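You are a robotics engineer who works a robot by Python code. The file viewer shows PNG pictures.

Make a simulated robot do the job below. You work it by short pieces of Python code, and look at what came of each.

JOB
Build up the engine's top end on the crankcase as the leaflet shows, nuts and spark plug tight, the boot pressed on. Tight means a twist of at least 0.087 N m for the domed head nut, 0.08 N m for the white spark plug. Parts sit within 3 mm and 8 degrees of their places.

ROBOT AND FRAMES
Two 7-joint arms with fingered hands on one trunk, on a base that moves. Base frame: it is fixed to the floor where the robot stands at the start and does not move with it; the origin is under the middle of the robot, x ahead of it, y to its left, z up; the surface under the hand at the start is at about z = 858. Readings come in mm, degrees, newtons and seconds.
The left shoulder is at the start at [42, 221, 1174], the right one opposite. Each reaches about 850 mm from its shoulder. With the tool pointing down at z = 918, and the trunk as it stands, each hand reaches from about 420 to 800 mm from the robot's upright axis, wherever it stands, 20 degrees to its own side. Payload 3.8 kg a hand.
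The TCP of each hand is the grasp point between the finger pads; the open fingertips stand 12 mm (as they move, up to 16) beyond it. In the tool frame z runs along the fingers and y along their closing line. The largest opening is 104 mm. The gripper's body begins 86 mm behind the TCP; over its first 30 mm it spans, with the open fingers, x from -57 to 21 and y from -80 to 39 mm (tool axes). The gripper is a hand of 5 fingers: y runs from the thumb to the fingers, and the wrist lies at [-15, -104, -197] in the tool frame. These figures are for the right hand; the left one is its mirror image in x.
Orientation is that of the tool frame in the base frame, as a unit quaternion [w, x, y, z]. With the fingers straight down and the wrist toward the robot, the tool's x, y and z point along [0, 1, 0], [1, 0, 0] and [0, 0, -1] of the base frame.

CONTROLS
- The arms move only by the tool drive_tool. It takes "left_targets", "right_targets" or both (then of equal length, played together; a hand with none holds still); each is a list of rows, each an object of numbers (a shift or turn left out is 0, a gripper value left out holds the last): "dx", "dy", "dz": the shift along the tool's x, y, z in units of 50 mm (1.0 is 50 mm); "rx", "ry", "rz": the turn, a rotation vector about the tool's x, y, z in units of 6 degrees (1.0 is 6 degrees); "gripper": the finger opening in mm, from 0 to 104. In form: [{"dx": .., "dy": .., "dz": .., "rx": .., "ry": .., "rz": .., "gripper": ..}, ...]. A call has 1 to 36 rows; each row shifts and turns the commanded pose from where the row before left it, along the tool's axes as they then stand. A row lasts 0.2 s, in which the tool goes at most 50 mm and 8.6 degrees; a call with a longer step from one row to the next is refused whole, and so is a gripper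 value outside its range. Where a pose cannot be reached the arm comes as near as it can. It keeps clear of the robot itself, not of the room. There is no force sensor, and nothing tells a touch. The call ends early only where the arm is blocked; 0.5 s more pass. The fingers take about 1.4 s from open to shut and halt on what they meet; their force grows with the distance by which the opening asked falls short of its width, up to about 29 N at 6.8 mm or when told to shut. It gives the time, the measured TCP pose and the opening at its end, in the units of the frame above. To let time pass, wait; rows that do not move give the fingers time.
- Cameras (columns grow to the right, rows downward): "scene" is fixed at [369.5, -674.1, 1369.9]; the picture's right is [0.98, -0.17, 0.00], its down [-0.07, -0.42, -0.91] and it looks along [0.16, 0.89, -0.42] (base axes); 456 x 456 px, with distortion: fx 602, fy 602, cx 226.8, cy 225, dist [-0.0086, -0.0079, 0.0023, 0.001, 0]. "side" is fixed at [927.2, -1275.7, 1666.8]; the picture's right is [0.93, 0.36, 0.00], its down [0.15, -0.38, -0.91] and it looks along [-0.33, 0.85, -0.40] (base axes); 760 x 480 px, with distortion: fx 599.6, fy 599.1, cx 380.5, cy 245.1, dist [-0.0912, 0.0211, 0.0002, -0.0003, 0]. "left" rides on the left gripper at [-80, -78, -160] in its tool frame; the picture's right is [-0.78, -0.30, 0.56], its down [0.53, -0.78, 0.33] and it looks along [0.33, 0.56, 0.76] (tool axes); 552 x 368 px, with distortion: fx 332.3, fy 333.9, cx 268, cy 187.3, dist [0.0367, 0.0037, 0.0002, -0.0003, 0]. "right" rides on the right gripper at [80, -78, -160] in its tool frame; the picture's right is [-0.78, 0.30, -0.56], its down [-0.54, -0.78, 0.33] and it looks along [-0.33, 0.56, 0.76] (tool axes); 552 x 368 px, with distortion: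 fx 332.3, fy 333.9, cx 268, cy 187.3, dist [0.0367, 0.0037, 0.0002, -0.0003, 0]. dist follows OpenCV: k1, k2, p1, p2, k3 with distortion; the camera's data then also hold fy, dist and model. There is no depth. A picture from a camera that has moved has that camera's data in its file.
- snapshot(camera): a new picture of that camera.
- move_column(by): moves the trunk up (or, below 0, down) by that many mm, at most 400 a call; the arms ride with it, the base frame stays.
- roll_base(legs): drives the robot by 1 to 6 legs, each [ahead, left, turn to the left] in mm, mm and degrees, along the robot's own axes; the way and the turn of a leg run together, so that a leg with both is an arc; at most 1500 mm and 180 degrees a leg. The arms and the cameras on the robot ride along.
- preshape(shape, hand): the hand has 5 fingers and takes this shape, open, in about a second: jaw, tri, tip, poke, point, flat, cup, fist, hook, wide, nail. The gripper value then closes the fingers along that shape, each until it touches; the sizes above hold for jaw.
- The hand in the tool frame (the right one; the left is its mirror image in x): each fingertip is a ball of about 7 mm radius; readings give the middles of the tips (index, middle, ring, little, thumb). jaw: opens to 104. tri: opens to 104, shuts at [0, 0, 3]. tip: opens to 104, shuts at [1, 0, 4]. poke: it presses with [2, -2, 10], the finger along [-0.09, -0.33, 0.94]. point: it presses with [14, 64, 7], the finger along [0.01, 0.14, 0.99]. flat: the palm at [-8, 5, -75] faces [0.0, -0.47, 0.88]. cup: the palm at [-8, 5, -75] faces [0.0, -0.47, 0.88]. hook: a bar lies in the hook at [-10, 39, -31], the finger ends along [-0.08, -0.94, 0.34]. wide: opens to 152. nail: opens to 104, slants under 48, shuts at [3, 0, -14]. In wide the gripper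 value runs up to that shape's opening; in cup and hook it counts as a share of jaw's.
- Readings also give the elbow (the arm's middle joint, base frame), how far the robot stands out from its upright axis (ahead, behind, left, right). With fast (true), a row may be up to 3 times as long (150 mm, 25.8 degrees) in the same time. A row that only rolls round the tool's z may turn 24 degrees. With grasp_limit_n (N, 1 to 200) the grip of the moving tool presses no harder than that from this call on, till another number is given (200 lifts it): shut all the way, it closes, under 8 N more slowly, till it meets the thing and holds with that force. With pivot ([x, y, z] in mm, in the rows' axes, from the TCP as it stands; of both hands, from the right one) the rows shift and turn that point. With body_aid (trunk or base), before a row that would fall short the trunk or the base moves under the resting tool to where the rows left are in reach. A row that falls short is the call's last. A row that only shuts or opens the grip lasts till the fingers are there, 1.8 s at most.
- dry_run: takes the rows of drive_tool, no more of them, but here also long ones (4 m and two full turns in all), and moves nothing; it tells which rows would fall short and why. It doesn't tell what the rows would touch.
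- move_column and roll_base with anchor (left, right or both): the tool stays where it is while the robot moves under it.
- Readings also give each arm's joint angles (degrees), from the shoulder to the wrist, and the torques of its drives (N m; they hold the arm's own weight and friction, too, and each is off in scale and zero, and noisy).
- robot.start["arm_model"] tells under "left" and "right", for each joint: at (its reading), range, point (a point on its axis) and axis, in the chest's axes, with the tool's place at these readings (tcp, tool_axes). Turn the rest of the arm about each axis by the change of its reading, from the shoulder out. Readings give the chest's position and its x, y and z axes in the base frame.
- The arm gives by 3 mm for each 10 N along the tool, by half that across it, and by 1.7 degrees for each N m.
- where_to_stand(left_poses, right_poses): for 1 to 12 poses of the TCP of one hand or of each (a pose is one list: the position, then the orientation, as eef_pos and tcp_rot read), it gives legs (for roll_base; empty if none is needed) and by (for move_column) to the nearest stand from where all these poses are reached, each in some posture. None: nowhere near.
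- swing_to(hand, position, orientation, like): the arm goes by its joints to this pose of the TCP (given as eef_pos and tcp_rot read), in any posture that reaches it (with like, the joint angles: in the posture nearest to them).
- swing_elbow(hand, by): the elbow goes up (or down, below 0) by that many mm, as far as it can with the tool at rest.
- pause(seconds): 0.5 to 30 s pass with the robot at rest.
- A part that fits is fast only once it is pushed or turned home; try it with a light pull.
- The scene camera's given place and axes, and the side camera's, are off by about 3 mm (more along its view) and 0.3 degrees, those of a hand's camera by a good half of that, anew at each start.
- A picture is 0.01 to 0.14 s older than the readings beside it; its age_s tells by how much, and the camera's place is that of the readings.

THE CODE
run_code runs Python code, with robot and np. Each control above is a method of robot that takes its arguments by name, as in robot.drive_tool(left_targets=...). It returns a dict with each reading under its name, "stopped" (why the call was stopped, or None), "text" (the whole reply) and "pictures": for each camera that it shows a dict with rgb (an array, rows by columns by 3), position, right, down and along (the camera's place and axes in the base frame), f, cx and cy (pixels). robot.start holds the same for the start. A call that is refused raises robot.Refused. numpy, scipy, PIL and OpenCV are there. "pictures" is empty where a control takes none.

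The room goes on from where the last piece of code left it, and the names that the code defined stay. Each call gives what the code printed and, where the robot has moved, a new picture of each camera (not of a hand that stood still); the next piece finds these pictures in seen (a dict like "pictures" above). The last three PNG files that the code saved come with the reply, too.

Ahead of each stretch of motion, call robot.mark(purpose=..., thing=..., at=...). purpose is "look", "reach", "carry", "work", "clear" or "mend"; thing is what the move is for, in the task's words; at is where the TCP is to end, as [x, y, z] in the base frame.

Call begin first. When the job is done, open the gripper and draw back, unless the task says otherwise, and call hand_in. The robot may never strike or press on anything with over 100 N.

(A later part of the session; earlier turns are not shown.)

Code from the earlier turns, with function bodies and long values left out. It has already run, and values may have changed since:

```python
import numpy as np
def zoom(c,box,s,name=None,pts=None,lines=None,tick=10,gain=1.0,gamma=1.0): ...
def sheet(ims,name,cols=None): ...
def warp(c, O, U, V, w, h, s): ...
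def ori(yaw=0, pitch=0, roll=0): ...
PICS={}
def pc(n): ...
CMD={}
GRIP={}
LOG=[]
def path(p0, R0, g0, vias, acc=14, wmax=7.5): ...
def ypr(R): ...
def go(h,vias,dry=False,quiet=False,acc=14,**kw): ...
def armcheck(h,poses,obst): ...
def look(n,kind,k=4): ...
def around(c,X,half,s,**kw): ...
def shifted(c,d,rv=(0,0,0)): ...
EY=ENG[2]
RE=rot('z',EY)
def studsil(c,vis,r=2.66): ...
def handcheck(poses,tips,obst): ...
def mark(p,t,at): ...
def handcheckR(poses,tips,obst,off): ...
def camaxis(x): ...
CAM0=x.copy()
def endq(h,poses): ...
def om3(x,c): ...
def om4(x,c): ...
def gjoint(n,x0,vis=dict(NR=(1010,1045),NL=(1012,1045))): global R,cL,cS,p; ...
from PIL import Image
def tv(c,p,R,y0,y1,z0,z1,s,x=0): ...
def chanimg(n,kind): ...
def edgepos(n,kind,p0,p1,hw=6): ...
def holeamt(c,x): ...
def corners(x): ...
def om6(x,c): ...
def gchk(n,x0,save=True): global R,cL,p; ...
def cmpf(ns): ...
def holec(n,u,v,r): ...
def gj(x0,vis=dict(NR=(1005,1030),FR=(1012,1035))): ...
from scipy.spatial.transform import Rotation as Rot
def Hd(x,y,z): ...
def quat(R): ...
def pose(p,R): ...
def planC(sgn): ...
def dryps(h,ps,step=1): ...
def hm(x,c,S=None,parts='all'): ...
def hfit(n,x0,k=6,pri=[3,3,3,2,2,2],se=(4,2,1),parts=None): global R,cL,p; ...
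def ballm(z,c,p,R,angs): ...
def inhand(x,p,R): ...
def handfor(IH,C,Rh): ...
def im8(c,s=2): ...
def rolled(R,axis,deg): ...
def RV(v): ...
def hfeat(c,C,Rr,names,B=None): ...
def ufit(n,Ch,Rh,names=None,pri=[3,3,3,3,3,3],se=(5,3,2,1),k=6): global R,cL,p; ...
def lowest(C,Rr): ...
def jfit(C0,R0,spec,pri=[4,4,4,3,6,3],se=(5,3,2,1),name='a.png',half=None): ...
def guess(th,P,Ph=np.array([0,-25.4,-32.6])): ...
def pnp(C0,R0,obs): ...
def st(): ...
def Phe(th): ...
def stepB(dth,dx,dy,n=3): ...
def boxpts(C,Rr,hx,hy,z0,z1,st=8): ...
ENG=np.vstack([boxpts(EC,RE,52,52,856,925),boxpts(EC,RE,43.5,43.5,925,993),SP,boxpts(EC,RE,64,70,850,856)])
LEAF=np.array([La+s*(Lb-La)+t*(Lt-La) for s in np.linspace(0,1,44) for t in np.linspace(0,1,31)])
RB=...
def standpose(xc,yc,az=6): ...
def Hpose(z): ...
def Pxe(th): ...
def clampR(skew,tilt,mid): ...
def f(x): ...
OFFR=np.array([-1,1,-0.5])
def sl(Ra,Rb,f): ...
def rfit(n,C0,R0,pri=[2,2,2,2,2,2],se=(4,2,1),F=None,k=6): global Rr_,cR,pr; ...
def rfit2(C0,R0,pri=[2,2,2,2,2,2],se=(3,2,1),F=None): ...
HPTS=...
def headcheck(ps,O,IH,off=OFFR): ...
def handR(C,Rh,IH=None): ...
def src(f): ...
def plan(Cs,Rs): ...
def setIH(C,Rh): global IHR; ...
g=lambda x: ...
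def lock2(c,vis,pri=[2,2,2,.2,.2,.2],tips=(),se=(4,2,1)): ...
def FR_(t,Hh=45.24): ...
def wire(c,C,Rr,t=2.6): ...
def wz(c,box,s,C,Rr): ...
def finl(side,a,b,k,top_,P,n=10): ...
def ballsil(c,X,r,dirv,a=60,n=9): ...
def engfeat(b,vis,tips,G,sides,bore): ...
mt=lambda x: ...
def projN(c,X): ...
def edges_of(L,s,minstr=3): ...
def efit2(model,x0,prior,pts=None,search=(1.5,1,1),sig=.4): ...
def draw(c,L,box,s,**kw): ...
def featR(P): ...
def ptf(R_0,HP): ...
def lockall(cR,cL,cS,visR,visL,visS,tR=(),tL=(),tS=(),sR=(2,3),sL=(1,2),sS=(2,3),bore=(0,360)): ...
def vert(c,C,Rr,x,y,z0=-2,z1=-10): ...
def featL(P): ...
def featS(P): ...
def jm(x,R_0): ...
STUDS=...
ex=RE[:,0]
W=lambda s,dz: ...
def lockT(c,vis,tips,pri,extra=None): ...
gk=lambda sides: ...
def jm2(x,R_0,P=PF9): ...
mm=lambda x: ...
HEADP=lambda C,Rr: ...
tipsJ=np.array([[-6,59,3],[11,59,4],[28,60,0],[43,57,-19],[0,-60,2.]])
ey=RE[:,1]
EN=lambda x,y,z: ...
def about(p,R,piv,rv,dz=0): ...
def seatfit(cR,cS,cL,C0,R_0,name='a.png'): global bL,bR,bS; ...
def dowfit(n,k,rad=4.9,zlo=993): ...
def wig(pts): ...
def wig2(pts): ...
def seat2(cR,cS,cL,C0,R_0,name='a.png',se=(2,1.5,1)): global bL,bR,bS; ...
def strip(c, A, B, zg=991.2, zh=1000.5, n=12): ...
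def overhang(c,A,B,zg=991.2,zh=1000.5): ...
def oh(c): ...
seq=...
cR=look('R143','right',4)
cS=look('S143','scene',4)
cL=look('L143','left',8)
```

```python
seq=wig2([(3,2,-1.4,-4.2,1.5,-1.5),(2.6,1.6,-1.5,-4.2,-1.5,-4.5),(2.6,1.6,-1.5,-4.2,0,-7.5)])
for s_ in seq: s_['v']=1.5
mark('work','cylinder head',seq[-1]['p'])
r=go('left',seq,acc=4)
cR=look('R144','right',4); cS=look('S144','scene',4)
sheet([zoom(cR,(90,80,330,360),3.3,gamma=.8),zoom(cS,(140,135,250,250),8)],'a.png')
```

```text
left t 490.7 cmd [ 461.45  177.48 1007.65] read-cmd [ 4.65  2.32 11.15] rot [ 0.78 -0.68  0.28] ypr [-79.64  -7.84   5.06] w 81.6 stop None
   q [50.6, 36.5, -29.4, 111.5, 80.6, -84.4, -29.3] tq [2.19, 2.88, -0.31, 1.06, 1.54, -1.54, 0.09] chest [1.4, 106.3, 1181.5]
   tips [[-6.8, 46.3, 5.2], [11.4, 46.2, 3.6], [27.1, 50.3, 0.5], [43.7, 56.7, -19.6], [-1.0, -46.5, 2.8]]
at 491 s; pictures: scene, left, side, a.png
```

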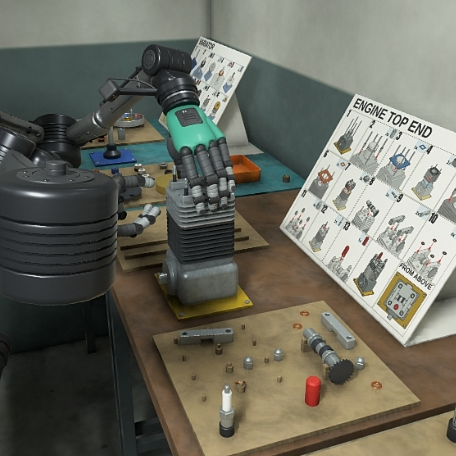

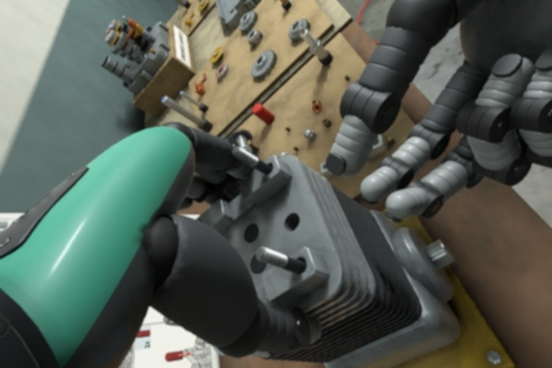

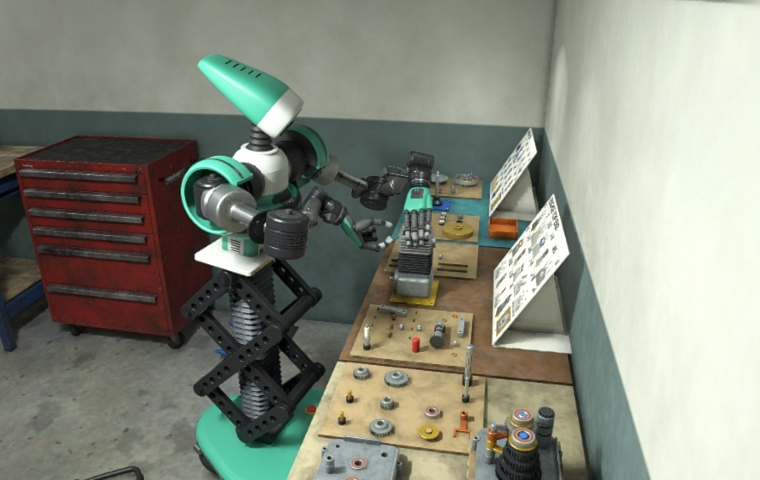

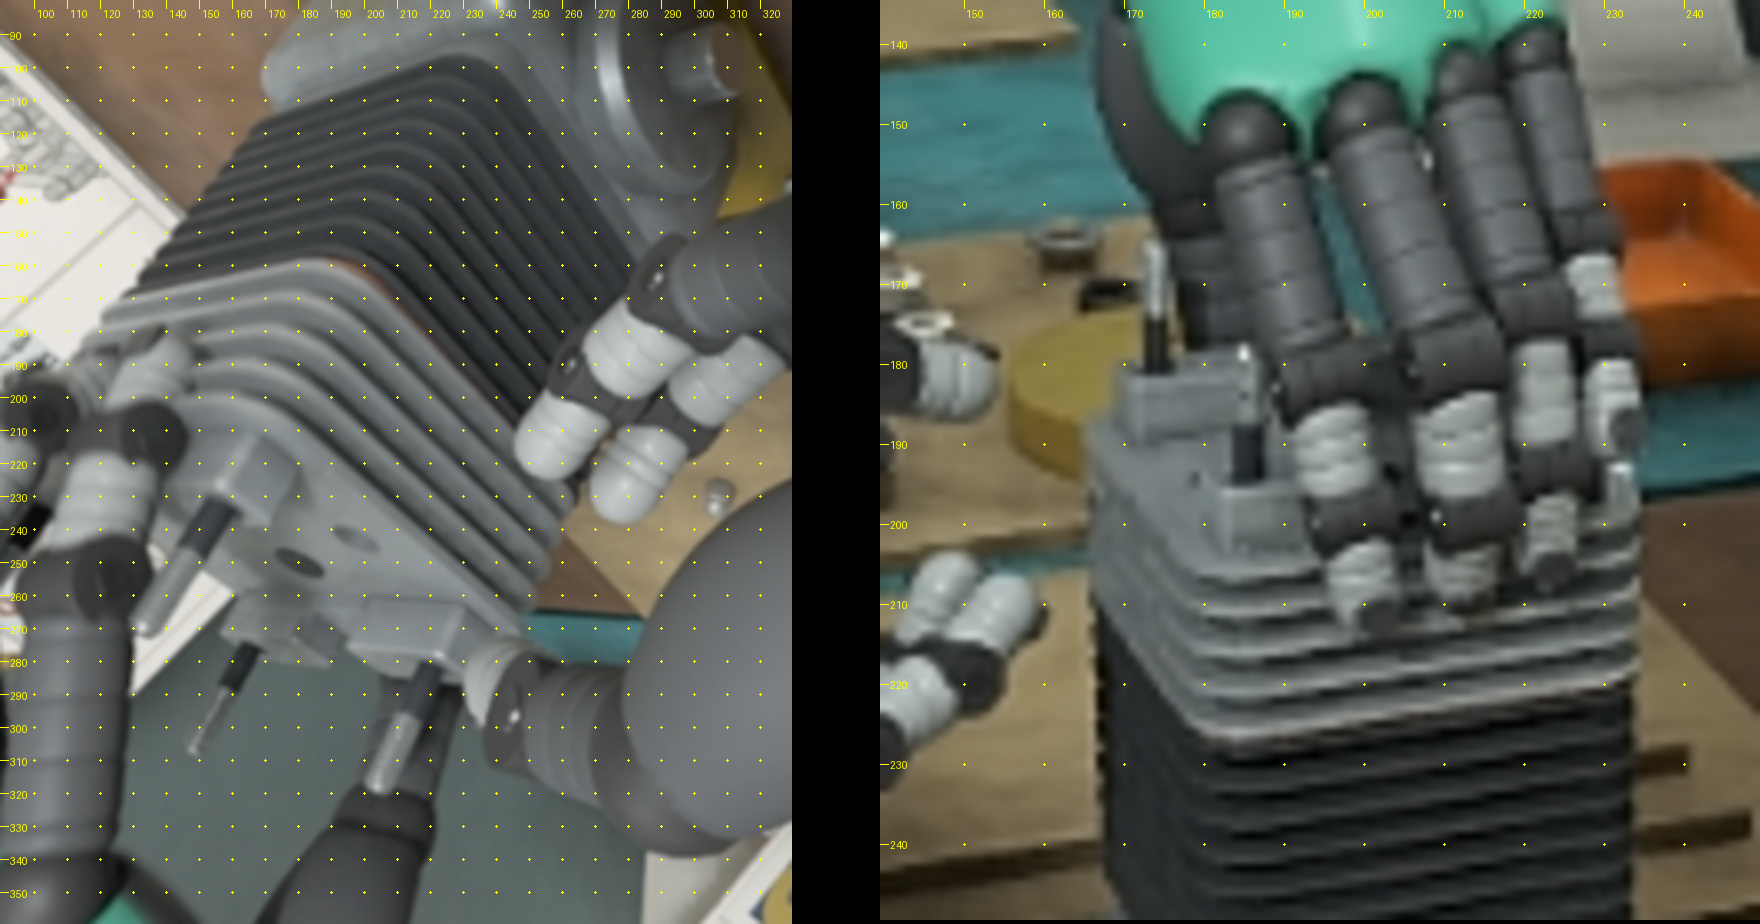

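```python
s_=wig2([(2.6,1.6,-1.5,-4.2,0,4)])[0]; s_.update(v=5,g=84)
pU=s_['p'].copy(); RU=s_['R'].copy()
mark('clear','cylinder head',pU+[0,0,70])
pP=np.array([470,345,1135.]); RP=ori(-79,14)
vl=[s_,dict(p=pU+[0,0,12]+ey*2,R=RU,g=104,v=4),dict(p=pU+[0,0,70]+ey*6,R=ori(EY-90,10),v=18),dict(p=pU+[0,0,105]+ey*70,R=ori(EY-90,12),v=28),dict(p=pP,R=RP,v=28)]
ps=path(*CMD['left'],60,vl,acc=8); print(len(ps))
HEADS=HPTS@RE.T+EN(-.6,0,1038.4)
print([float(handcheck([p_],tipsJ,np.r_[HEADS,STUDS])[0]) for p_ in ps])
mark('clear','cylinder head',pP)
r=go('left',vl,acc=8)
cR=look('R145','right',6); cS=look('S145','scene',6); cL=look('L145','left',6)
sheet([zoom(cR,(90,80,330,360),3.3,gamma=.8),zoom(cS,(140,135,250,250),8)],'a.png')
im8(cL,2).save('b.png')
```

```text
18
[-0.1, 3.5, 5.7, 6.1, 7.5, 9.0, 12.7, 15.9, 22.3, 31.4, 44.1, 62.2, 67.1, 71.7, 80.3, 91.2, 99.7, 103.9]
left t 495.3 cmd [ 470.  345. 1135.] read-cmd [0.8 1.7 0.8] rot [ 0.03  0.08 -0.02] ypr [-79.01 -13.96  -0.07] w 94.4 stop None
   q [59.1, 48.3, -12.3, 94.6, 104.9, -101.1, -39.2] tq [12.13, 4.04, 4.51, 2.1, 0.57, 0.77, -0.02] chest [1.3, 106.5, 1180.2]
   tips [[-5.5, 58.9, 2.9], [11.8, 59.0, 4.0], [27.8, 58.6, -0.3], [43.0, 54.8, -17.6], [0.6, -59.1, 1.3]]
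at 498 s; pictures: scene, left, side, a.png, b.png
```

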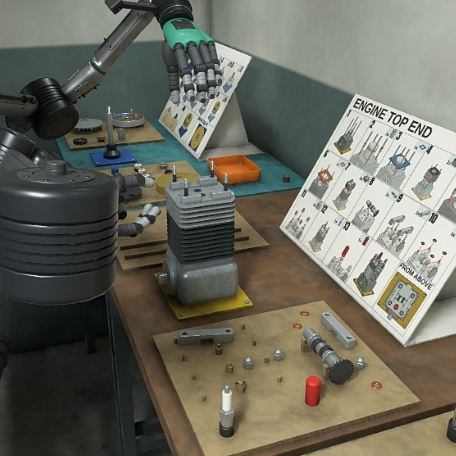

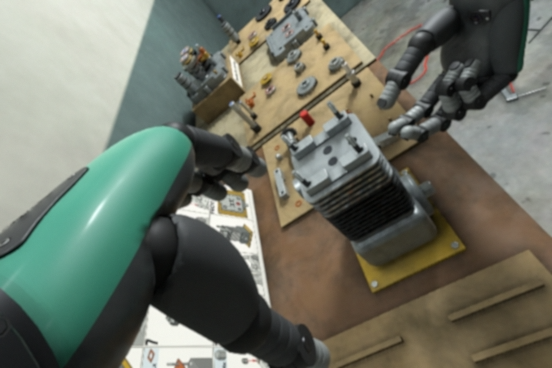

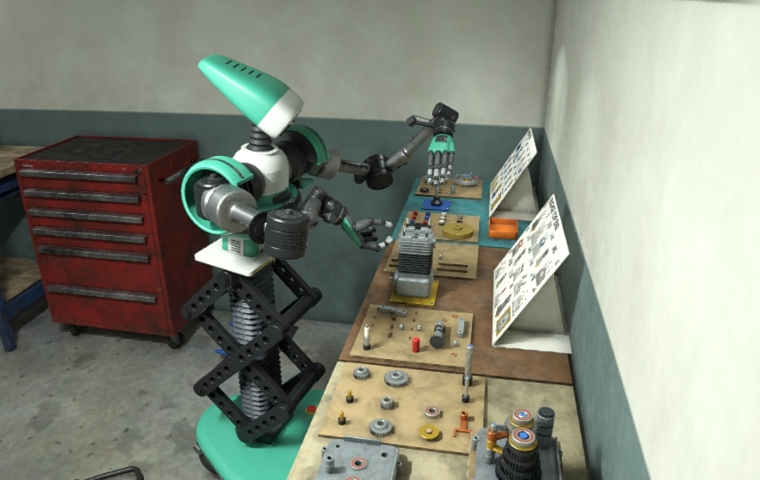

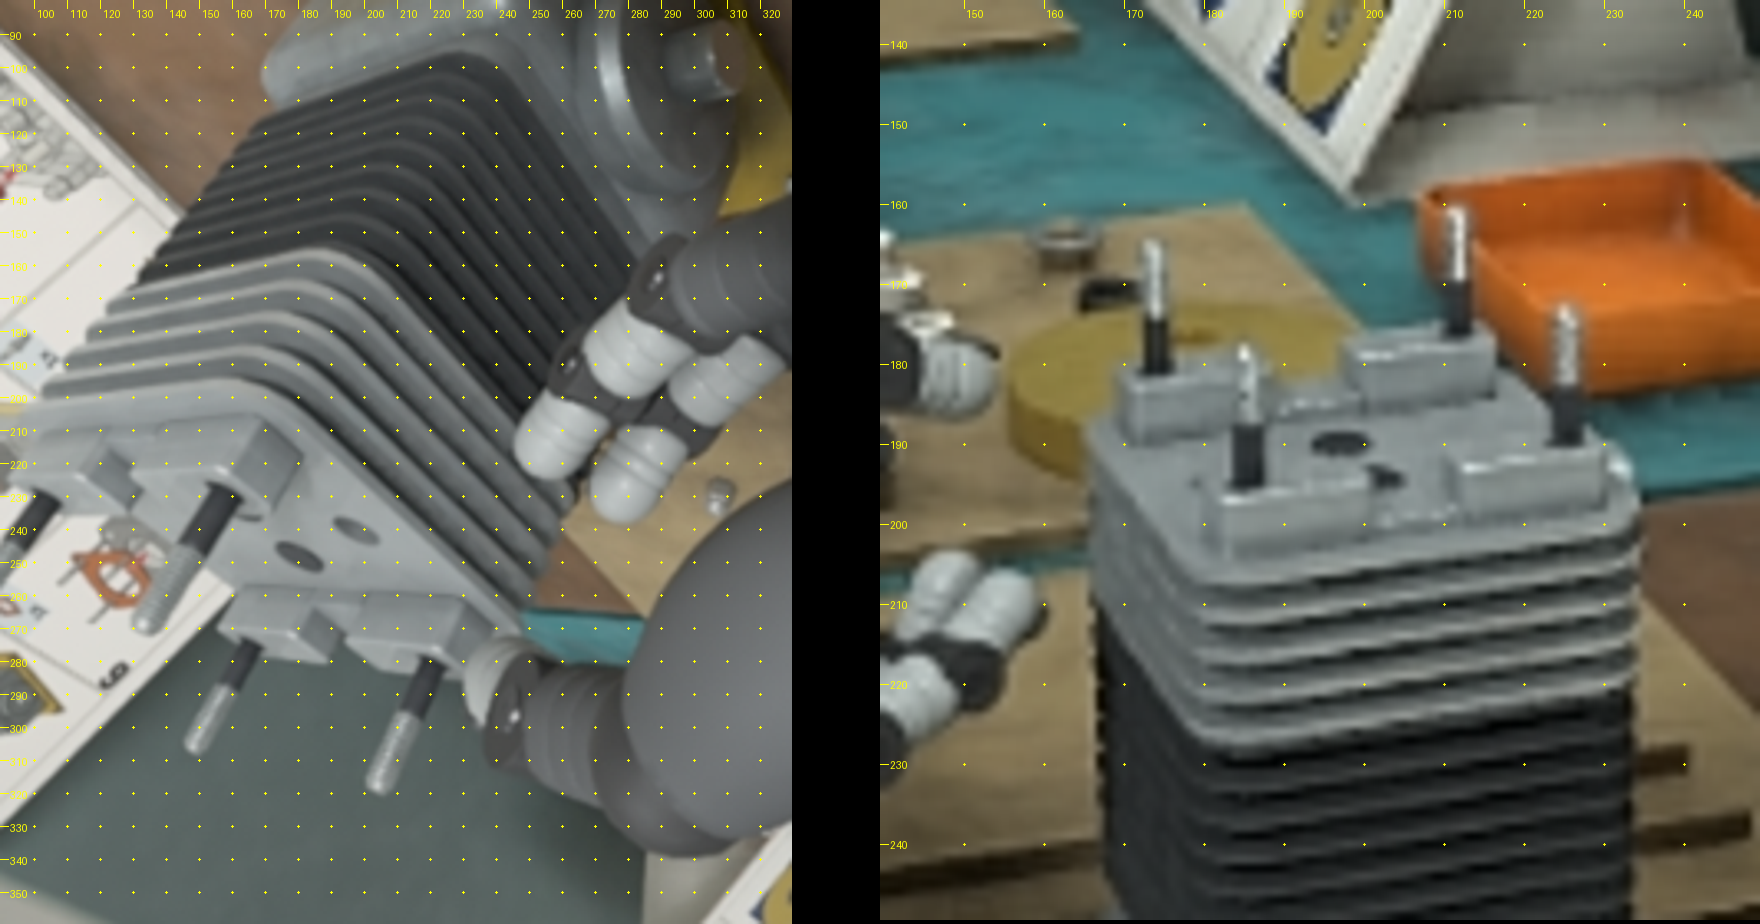

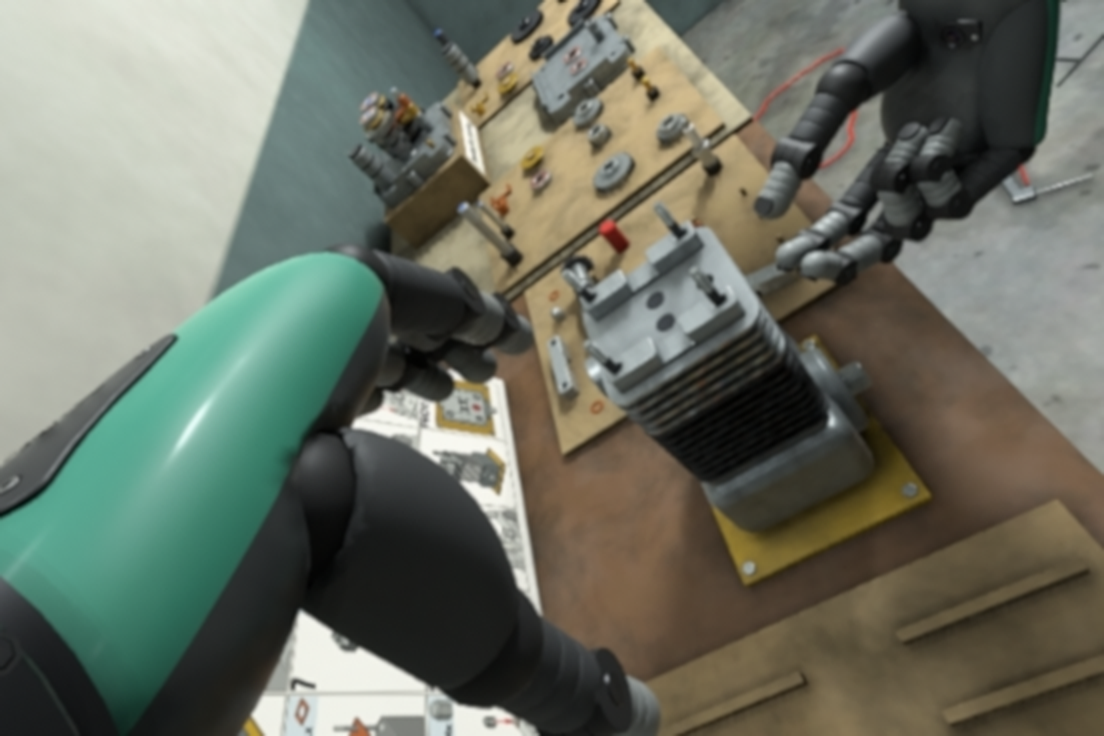

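```python
bR=lockT(cR,dict(NR=(1051,1061),FL=(1051,1061),NL=(1051,1061)),['FL','NL','NR'],[2,2,2,.15,.15,.15],lambda b:studsil(b,dict(NR=(1040,1047),FL=(1040,1047),NL=(1040,1047))))
bS=shifted(cS,[-.15,-1.48,.63]); bL=shifted(cL,[-.8,0,-.7],[0,-.1,.25])
mm=lambda x:jm2(x,RE)[:-3]+jm2(x,RE)[-2:]
x=efit2(mm,[*EN(-.6,0,1038.4),0,0,0],[2,2,2,1,1,1],None,search=(2,1.5,1))
HC=x[:3]; print((HC-EN(0,0,0))@RE)
sheet([draw(bR,mm(x),(90,140,270,320),5),draw(bS,mm(x),(155,150,245,240),10)],'a.png')
ims=[im8(pc(n),3).rotate(a,Image.BICUBIC,expand=True) for n,a in (('R128',-140),)]
ims[0].save('b.png')
print([k for k in PICS])
```

```text
fit [ 0.08  0.39 -0.79 -0.01 -0.33 -0.04] sd [0.28 0.19 0.38 0.08 0.13 0.05] rms 0.17
fit [ 472.93  178.68 1038.3    -0.41   -0.84   -0.63] sd [0.25 0.19 0.15 0.14 0.21 0.21]
 line res [-0.3, 0.04, -0.0, 0.06, 0.07, 0.11, 0.09, 0.18, -0.31, 0.36, -0.13, -0.13, -0.06, -0.16, -0.11, -0.01, 0.07, 0.16, 0.08, 0.25, 0.68, -0.11, 0.09, 0.12]
[  -1.63   -1.38 1038.3 ]
['S0', 'D0', 'L0', 'R0', 'L1', 'S1', 'L2', 'S2', 'D2', 'L3', 'S3', 'R3', 'L4', 'S4', 'L5', 'S5', 'L6', 'S6', 'L7', 'S7', 'L8', 'S8', 'S9', 'L9', 'L10', 'S10', 'L11', 'S11', 'L12', 'S12', 'S13', 'L13', 'L14', 'S14', 'L15', 'S15', 'L16', 'S16', 'L17', 'S17', 'D17', 'L18', 'S18', 'L19', 'L20', 'S20', 'L21', 'S21', 'L22', 'S22', 'L23', 'S23', 'L24', 'S24', 'L25', 'S25', 'L26', 'S26', 'L27', 'S27', 'L28', 'S28', 'L29', 'L30', 'S30', 'L31', 'S31', 'L32', 'S32', 'L33', 'L34', 'S34', 'D34', 'L35', 'L36', 'S36', 'L37', 'L38', 'S38', 'D38', 'L39', 'S39', 'L40', 'L41', 'S41', 'L42', 'S42', 'L43', 'L44', 'L45', 'S45', 'L46', 'S46', 'L47', 'S47', 'L48', 'S48', 'L49', 'S49', 'L50', 'S50', 'L51', 'S51', 'L52', 'S52', 'L53', 'S53', 'L54', 'S54', 'D54', 'L55', 'S55', 'L56', 'S56', 'D56', 'L57', 'S57', 'L58',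 'S58', 'L59', 'S59', 'L60', 'L61', 'S61', 'L62', 'S62', 'L63', 'S63', 'L64', 'S64', 'L65', 'S65', 'L66', 'S66', 'L67', 'S67', 'D67', 'R67', 'L68', 'S68', 'L69', 'S69', 'L70', 'S70', 'L71', 'S71', 'L72', 'S72', 'R72', 'D72', 'R73', 'S73', 'L73', 'D73', 'R74', 'S74', 'R75', 'S75', 'R76', 'S76', 'R77', 'S77', 'R78', 'S78', 'D78', 'R79', 'S79', 'R80', 'S80', 'D80', 'L81', 'S81', 'L82', 'L83', 'S83', 'L84', 'L85', 'L86', 'L87', 'S87', 'D87', 'L88', 'L89', 'L90', 'L91', 'L92', 'S92', 'D93', 'S93', 'L93', 'R93', 'L94', 'L95', 'L96', 'L97', 'L98', 'L99', 'L100', 'S101', 'L101', 'S102', 'L102', 'D103', 'R104', 'L104', 'S104', 'D104', 'L105', 'L106', 'L107', 'L108', 'L109', 'L110', 'S110', 'D110', 'R110', 'L111', 'S111', 'L112', 'S113', 'D113', 'L113', 'S114', 'D114', 'L114', 'S115', 'D115', 'L115', 'S116', 'D116', 'L116', 'S117', 'D117', 'L117', 'S118', 'D118', 'L118', 'S119', 'D119', 'L119', 'S120', 'D120', 'L120', 'R121', 'S121', 'R122', 'R123', 'R124', 'L124', 'S124', 'D124', 'R125', 'L125', 'S125', 'D125', 'R126', 'R127', 'R128', 'L128', 'S128', 'R129', 'L129', 'S129', 'R130', 'L130', 'S130', 'R131', 'R132', 'S132', 'R133', 'S133', 'L133', 'R134', 'S134', 'L134', 'R135', 'S135', 'L135', 'R136', 'S136', 'R137', 'S137', 'R138', 'S138', 'R139', 'S139', 'L139', 'R140', 'S140', 'L140', 'R141', 'S141', 'L141', 'R142', 'S142', 'L142', 'R143', 'S143', 'L143', 'R144', 'S144', 'R145', 'S145', 'L145']
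at 498 s; pictures: a.png, b.png
```

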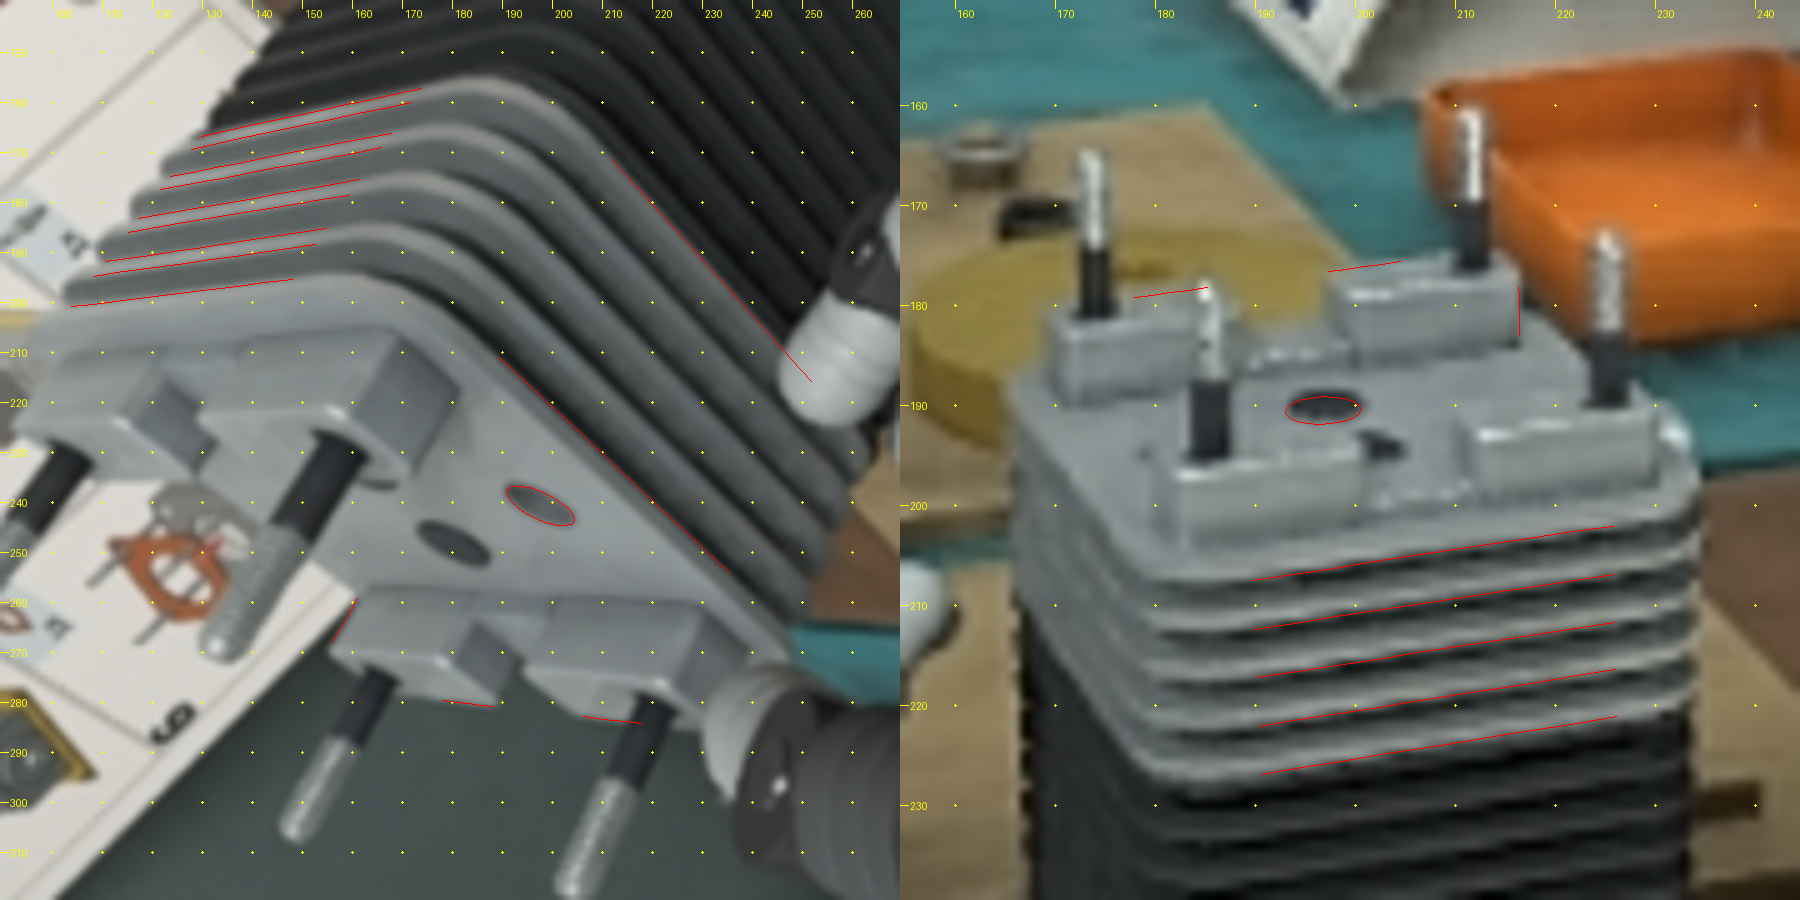

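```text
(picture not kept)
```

```python
print(CAM0)
sheet([around(pc('R104'),[608.5,-43.5,879],60,7,gamma=.8),around(pc('R110'),[608.5,-43.5,879],60,7,gamma=.8),around(cS,[608.5,-43.5,879],42,10,gamma=.8),around(pc('L102'),[608.5,-43.5,879],30,14,gamma=.8)],'a.png',2)
p0,R0=CMD['right']
Rc_=ori(11.7,12); pC_=np.array([608.5,-46,881.])
rv=Rot.from_matrix(R0.T@Rc_).as_rotvec(); print(np.degrees(np.linalg.norm(rv)),rv/np.linalg.norm(rv))
```

```text
[608.49 -43.53 878.95 101.71   0.61   7.93  11.53  22.73  41.9   48.76  18.57]
165.4329703056237 [-0.13 -0.63 -0.76]
at 498 s; pictures: a.png
```

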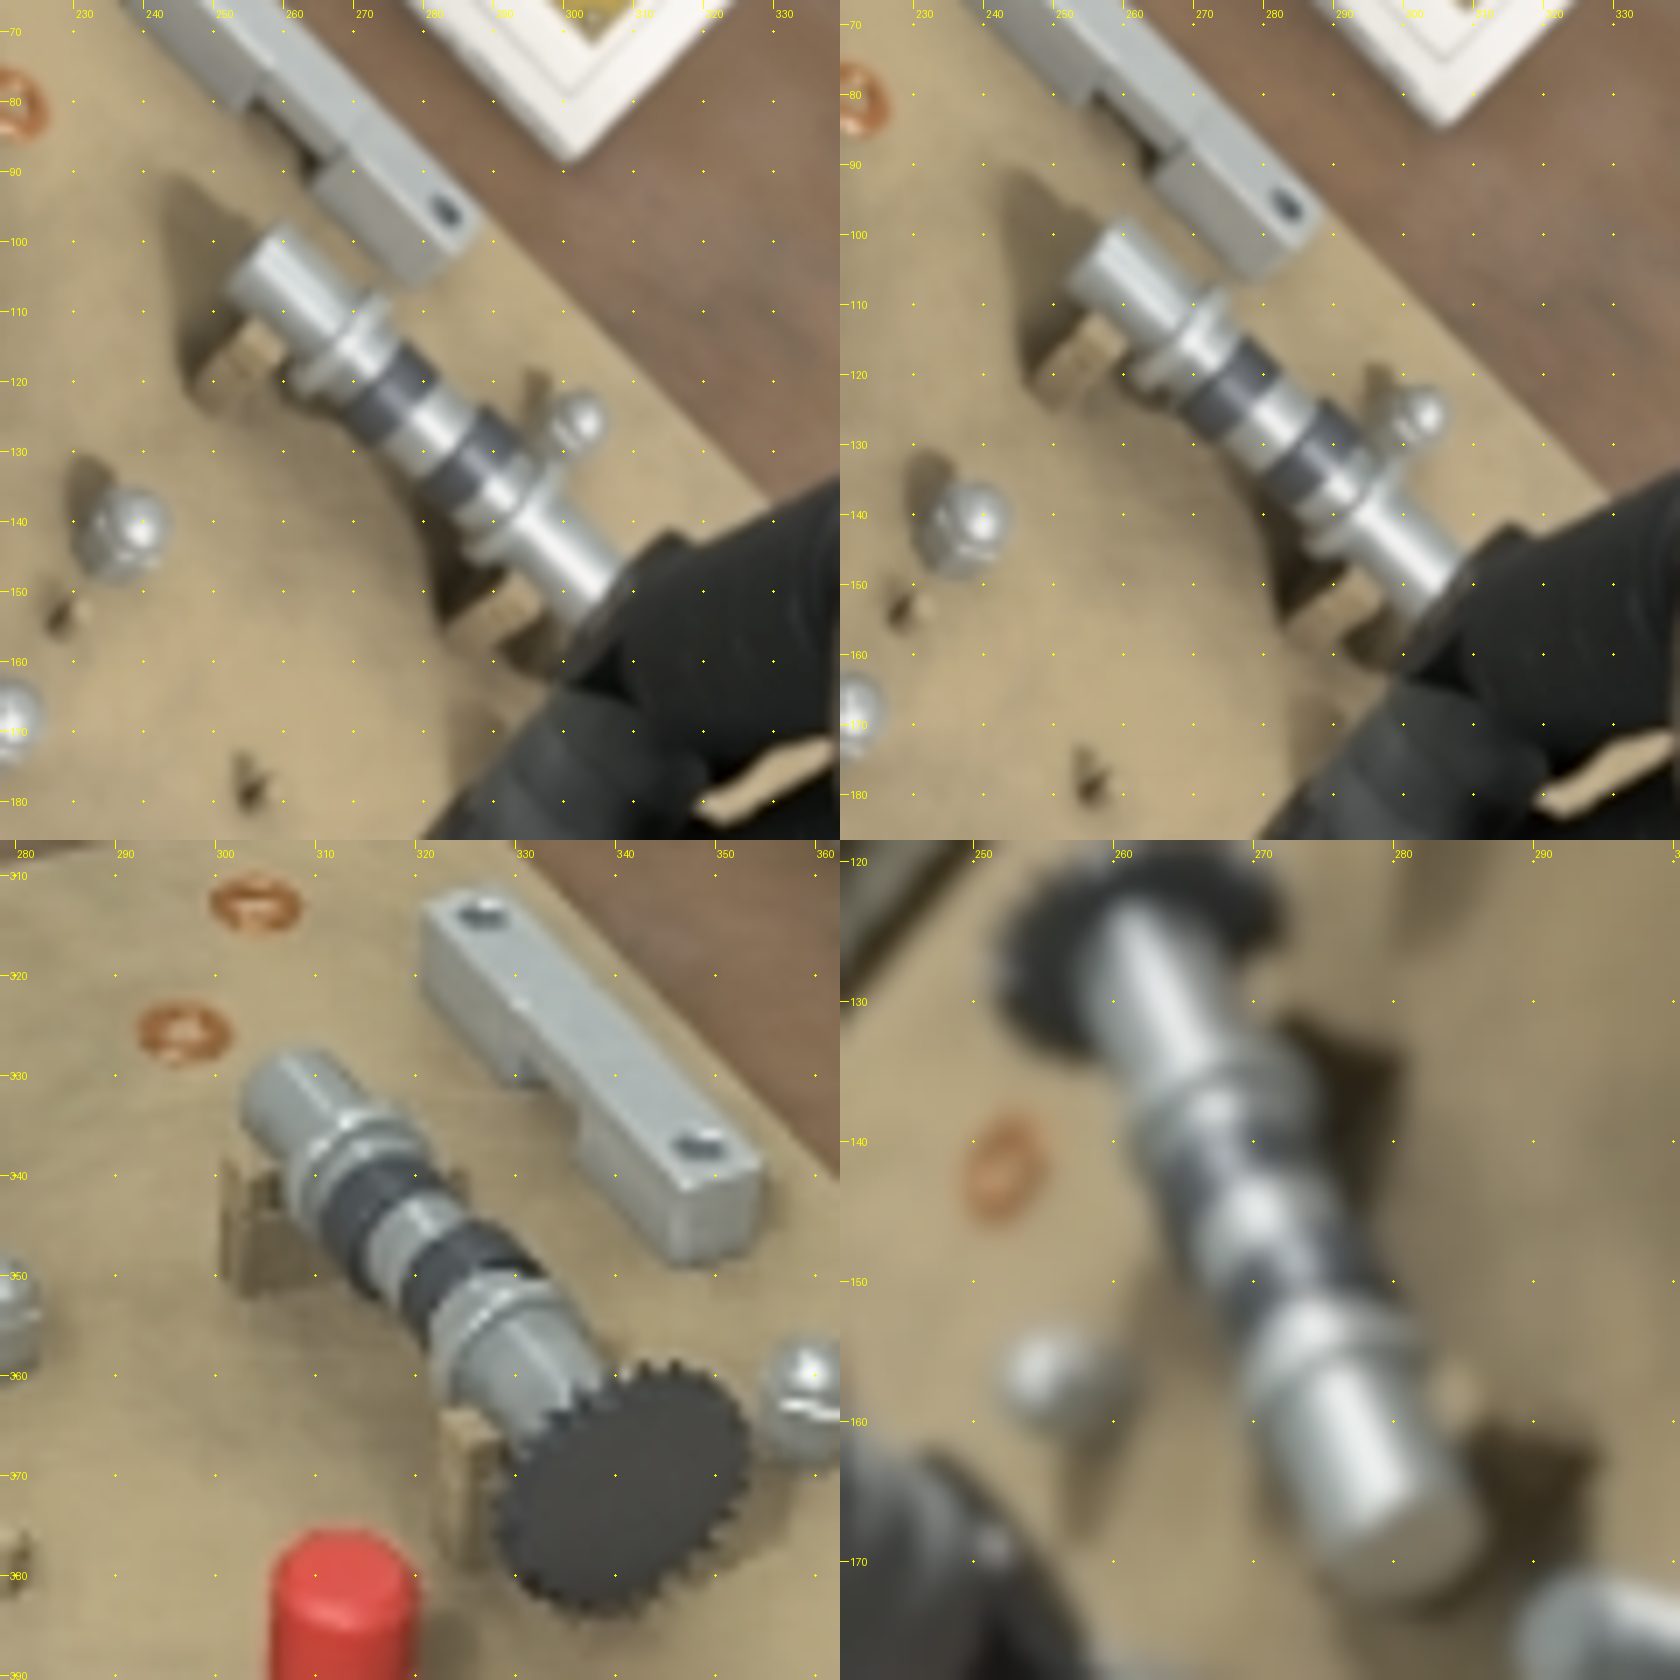

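```python
ENG2=np.r_[ENG,HEADS,STUDS]
aC=camaxis(CAM0); Rc_=ori(11.7,12)
pGc=np.array(CAM0[:3])-aC*1.5-Rc_@[0,0,2.5]-OFFR; print(pGc)
pA=pGc-Rc_[:,2]*70
v4=[dict(p=[392,110,1035],R=sl(R0,Rc_,.17),g=36,v=18),dict(p=[480,0,1020],R=sl(R0,Rc_,.62),g=40,v=18),dict(p=pA,R=Rc_,g=40,v=16)]
ps=path(p0,R0,GRIP['right'],v4,acc=8); print(len(ps))
tT=np.array([[8.7,27,4],[-8.7,27,4],[-25,-7,-55],[-36,-9,-62],[0,-27,2.5]])
print([float(handcheckR([p_],tT,np.r_[ENG2,RB],OFFR)[0]) for p_ in ps]); armcheck('right',ps,np.r_[ENG2,RB,LEAF])
Q,_,e=endq('right',ps); print(Q[::3].round(),e); print(dryps('right',ps))
```

```text
[609.28 -46.11 881.88]
25
[21.2, 23.8, 26.2, 28.4, 33.7, 40.4, 43.7, 44.0, 47.1, 52.9, 60.9, 70.5, 81.5, 93.1, 104.4, 107.6, 104.8, 103.9, 93.4, 83.8, 75.2, 67.9, 62.4, 55.8, 50.9]
{'fore': 157, 'wrist': 125, 'cam': 109, 'upper': 240} q [ 133.   36. -146.  106. -134.   28.  -89.] e 0.1
[[  97.   31. -101.  142. -152.   78.   84.]
 [ 114.   40. -111.  143. -140.   65.   64.]
 [ 130.   49. -125.  143. -134.   50.   35.]
 [ 138.   54. -135.  142. -131.   45.    7.]
 [ 147.   53. -143.  136. -124.   39.  -21.]
 [ 147.   50. -146.  129. -121.   36.  -46.]
 [ 142.   45. -146.  120. -124.   33.  -64.]
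 [ 137.   39. -146.  112. -129.   30.  -79.]
 [ 133.   36. -146.  106. -134.   28.  -89.]] 0.05323161553334452
right hand would fall short: row 3, 4, 5, 6 (row 3: joint 4 at its end (1 is at the shoulder); short by 14.0 mm and 6.0 degrees; another posture of the arm reaches the last pose; with body_aid the robot looks for a place from which the rows are in reach)
right fingertips at the last pose, as now bent (base frame): [[616.0, -33.0, 949.0], [620.0, -50.0, 949.0], [584.0, -74.0, 1001.0], [584.0, -86.0, 1008.0], [576.0, -50.0, 941.0]]
at 500 s; pictures: scene, side
```

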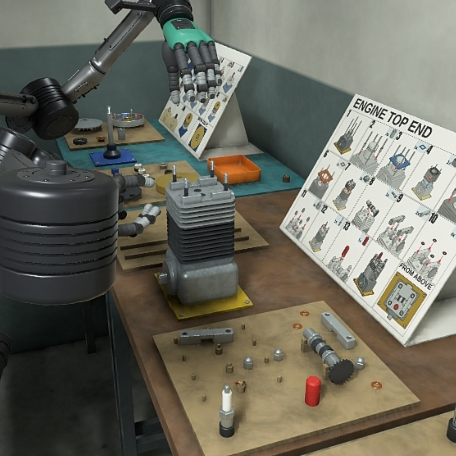

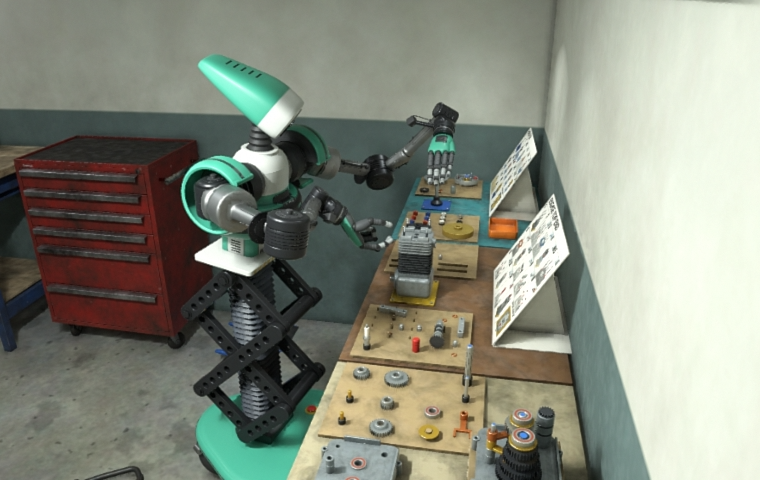

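```python
print(type(LOG),len(LOG)); print(LOG[0] if not isinstance(LOG[0],dict) else list(LOG[0].keys()))
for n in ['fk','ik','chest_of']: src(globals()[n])
am=robot.start['arm_model']['right']; print({k:(v if k in('tcp','tool_axes') else v) for k,v in am.items()} if isinstance(am,dict) else am)
print(robot.start['right_joint angles'],robot.start['right_eef_pos'],robot.start['right_tcp_rot'])
```

```text
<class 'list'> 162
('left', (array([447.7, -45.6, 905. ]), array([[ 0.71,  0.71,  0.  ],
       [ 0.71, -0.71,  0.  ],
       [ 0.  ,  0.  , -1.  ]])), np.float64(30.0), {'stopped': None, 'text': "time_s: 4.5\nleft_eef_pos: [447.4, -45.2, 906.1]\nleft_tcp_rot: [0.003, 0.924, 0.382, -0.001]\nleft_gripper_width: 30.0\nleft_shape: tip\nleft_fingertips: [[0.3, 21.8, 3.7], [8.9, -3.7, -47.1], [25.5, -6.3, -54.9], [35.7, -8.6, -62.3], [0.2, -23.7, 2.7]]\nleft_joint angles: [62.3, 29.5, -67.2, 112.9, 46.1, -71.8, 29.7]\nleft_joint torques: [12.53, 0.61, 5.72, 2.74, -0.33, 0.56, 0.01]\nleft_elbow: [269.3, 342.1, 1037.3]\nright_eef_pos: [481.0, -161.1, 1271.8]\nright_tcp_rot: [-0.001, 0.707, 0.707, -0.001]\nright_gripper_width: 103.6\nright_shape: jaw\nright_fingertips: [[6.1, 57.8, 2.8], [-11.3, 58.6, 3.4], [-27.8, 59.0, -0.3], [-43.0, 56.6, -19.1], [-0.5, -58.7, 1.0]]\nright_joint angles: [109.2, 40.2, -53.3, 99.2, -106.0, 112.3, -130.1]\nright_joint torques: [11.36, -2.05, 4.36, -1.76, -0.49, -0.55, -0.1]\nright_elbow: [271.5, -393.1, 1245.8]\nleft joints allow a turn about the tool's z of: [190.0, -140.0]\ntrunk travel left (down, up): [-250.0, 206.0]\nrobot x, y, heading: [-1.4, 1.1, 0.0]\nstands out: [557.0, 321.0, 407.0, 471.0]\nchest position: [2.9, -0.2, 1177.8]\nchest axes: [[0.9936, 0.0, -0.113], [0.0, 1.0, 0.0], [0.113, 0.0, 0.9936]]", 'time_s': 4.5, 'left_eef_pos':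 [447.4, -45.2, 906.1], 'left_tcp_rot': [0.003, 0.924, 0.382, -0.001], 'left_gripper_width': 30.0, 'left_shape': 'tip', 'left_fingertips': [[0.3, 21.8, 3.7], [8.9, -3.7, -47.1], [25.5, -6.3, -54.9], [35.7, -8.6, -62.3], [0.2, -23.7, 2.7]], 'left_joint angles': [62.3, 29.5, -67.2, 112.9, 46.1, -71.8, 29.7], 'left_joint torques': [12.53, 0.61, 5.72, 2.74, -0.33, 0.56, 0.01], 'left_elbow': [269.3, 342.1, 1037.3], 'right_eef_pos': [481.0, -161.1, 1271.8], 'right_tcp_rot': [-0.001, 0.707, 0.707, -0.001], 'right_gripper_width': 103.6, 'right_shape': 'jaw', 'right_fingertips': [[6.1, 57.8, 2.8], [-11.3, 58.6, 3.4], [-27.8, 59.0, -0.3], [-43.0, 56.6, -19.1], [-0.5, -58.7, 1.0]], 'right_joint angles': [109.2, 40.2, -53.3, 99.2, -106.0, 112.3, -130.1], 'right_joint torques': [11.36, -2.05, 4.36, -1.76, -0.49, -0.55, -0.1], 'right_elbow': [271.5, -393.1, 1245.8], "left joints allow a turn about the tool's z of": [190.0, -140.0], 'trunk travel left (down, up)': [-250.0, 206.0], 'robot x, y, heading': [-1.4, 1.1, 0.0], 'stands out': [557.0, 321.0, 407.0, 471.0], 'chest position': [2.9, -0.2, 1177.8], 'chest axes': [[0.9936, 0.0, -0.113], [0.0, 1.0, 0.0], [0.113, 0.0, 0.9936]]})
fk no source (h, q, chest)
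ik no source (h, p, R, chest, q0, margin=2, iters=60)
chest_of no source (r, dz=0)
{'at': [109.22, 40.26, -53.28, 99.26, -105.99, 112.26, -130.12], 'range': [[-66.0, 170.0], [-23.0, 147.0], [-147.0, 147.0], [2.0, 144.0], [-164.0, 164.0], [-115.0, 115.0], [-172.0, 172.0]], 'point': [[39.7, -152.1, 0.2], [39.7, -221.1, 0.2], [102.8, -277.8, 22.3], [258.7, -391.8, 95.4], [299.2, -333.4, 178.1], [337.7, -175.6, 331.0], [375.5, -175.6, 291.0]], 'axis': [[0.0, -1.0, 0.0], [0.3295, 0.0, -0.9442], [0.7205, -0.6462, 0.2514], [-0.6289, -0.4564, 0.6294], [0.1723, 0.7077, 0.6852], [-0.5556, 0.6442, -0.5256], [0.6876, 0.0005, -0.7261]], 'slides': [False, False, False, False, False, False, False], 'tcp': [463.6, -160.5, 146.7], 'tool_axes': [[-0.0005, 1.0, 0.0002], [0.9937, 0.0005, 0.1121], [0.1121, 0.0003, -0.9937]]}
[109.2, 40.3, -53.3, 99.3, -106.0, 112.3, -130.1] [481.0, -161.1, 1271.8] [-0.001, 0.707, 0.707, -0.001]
at 500 s; pictures: none, as the robot has not moved
```

```python
Rz_=lambda a:RV([0,0,a])
best=None
for y1,y2 in ((22,28),(28,35),(15,20)):
    v4=[dict(p=[400,128,1040],R=Rz_(y1)@sl(R0,Rc_,.06),g=34,v=14),dict(p=[462,62,1040],R=Rz_(y2)@sl(R0,Rc_,.3),g=40,v=20),dict(p=[545,-5,1005],R=Rz_(y2*.5)@sl(R0,Rc_,.7),g=40,v=20),dict(p=pA,R=Rc_,g=40,v=16)]
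    ps=path(p0,R0,GRIP['right'],v4,acc=8); print(len(ps),min(float(handcheckR([p_],tT,np.r_[ENG2,RB],OFFR)[0]) for p_ in ps)); armcheck('right',ps,np.r_[ENG2,RB,LEAF])
    print(dryps('right',ps)[:230])
for l in LOG:
    if l[0]=='right' and 100<l[3]['time_s']<330: print(round(l[3]['time_s']),l[1][0].round(),np.round(ypr(l[1][1])),l[3]['right_joint angles'],l[3]["right joints allow a turn about the tool's z of"]) if "right joints allow a turn about the tool's z of" in l[3] else None
```

```text
25 13.8
{'fore': 157, 'wrist': 125, 'cam': 109, 'upper': 245} q [ 131.   38. -143.  106. -133.   30.  -93.] e 0.2
right hand would fall short: row 3, 4 (row 3: joint 4 at its end (1 is at the shoulder); short by 10.0 mm and 6.0 degrees; another posture of the arm reaches the last pose; with body_aid the robot looks for a place from which the 
26 12.3
{'fore': 157, 'wrist': 125, 'cam': 109, 'upper': 244} q [ 126.   43. -135.  106. -132.   34. -100.] e 0.2
every row is in reach
right fingertips at the last pose, as now bent (base frame): [[616.0, -33.0, 949.0], [620.0, -50.0, 949.0], [584.0, -75.0, 1001.0], [584.0, -86.0, 1008.0], [576.0, -50.0, 941.0]]
25 14.8
{'fore': 157, 'wrist': 125, 'cam': 109, 'upper': 246} q [ 133.   36. -146.  106. -134.   28.  -89.] e 0.1
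right hand would fall short: row 3, 4 (row 3: joint 4 at its end (1 is at the shoulder); short by 14.0 mm and 7.0 degrees; another posture of the arm reaches the last pose; with body_aid the robot looks for a place from which the 
215 [547.  65. 890.] [35.  0.  0.] [80.5, 21.1, -84.1, 89.2, -126.9, 59.4, -141.6] [110.0, -20.0]
223 [551.  64. 856.] [45.  0.  0.] [78.1, 21.1, -85.4, 84.5, -120.8, 51.4, -156.6] [120.0, -10.0]
228 [551.  64. 852.] [45.  0.  0.] [77.8, 20.8, -85.6, 83.9, -121.0, 50.9, -156.7] [120.0, -10.0]
232 [551.  63. 851.] [45.  0.  0.] [77.7, 20.8, -85.6, 83.8, -121.1, 50.7, -156.7] [120.0, -10.0]
233 [551.  63. 851.] [45.  0.  0.] [77.7, 20.9, -85.6, 83.8, -121.1, 50.7, -156.8] [120.0, -10.0]
236 [551.  63. 875.] [45.  0.  0.] [79.7, 21.6, -84.6, 85.5, -119.4, 53.0, -156.7] [120.0, -10.0]
254 [ 515.  165. 1077.] [ 0.  3. 95.] [37.6, 12.6, -45.0, 104.0, -147.0, 22.9, -84.3] [240.0, -160.0]
269 [ 514.  166. 1064.] [  0.   2. 100.] [35.6, 12.8, -46.5, 101.1, -145.7, 14.1, -85.4] [180.0, -130.0]
276 [ 513.  165. 1011.] [  0.   2. 100.] [34.5, 14.9, -51.3, 95.0, -139.9, 4.5, -91.2] [160.0, -100.0]
278 [ 513.  165. 1011.] [  0.   2. 100.] [34.5, 15.1, -51.4, 95.1, -139.9, 4.5, -91.2] [160.0, -100.0]
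291 [ 405. -195.  995.] [20.  0. -0.] [72.7, 80.5, -61.7, 139.7, -112.4, 67.4, -138.3] [320.0, -20.0]
at 504 s; pictures: scene, side
```

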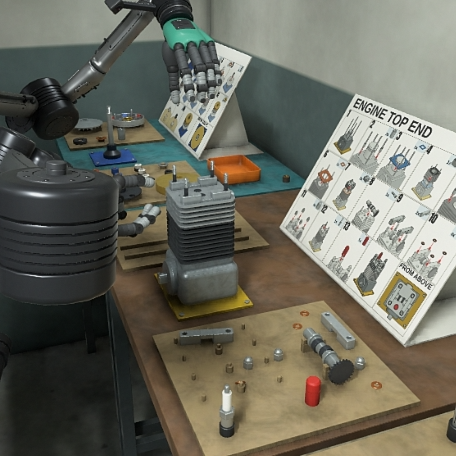

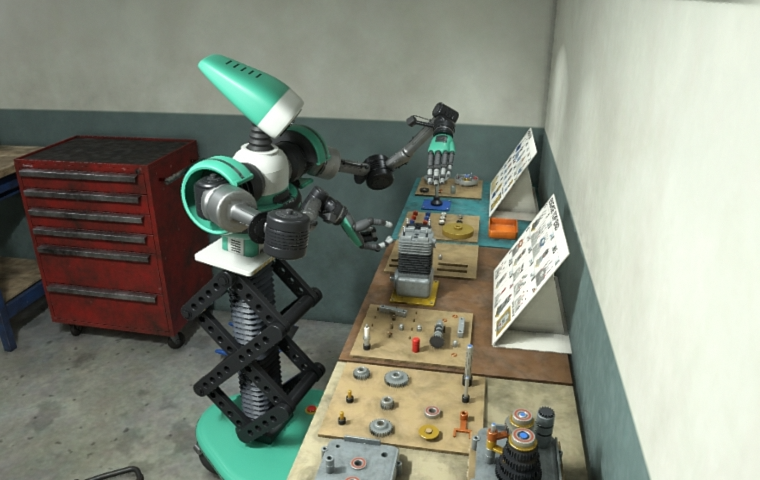

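```python
y1,y2=29,35
v4=[dict(p=[398,128,1041],R=Rz_(y1)@sl(R0,Rc_,.06),g=34,v=14),dict(p=[462,58,1040],R=Rz_(y2)@sl(R0,Rc_,.3),g=40,v=20),dict(p=[545,-8,1005],R=Rz_(y2*.5)@sl(R0,Rc_,.7),g=40,v=20),dict(p=pA,R=Rc_,g=40,v=16)]
ps=path(p0,R0,GRIP['right'],v4,acc=8); t_=dryps('right',ps); print(t_[:60],min(float(handcheckR([p_],tT,np.r_[ENG2,RB],OFFR)[0]) for p_ in ps))
assert 'every row' in t_
mark('reach','camshaft',pGc)
r=go('right',v4,acc=8)
cR=look('R146','right',6); cS=look('S146','scene',6)
im8(cR,2.5 if 0 else 3).save('a.png')
```

```text
every row is in reach
right fingertips at the last pose, as  13.2
right t 512.5 cmd [595.03 -49.06 950.35] read-cmd [-0.23  2.06 -2.15] rot [0.12 0.18 0.15] ypr [ 11.82 -11.85   0.16] w 39.2 stop None
   q [116.4, 48.3, -123.3, 106.0, -131.5, 39.5, -108.4] tq [12.59, -3.33, 6.35, -2.14, -0.54, -0.38, -0.06] chest [2.7, 105.9, 1177.7]
   tips [[9.2, 26.2, 4.2], [-9.0, 26.7, 3.8], [-25.2, -6.8, -55.1], [-36.4, -8.9, -62.2], [0.8, -27.9, 2.3]]
at 514 s; pictures: scene, right, side, a.png
```

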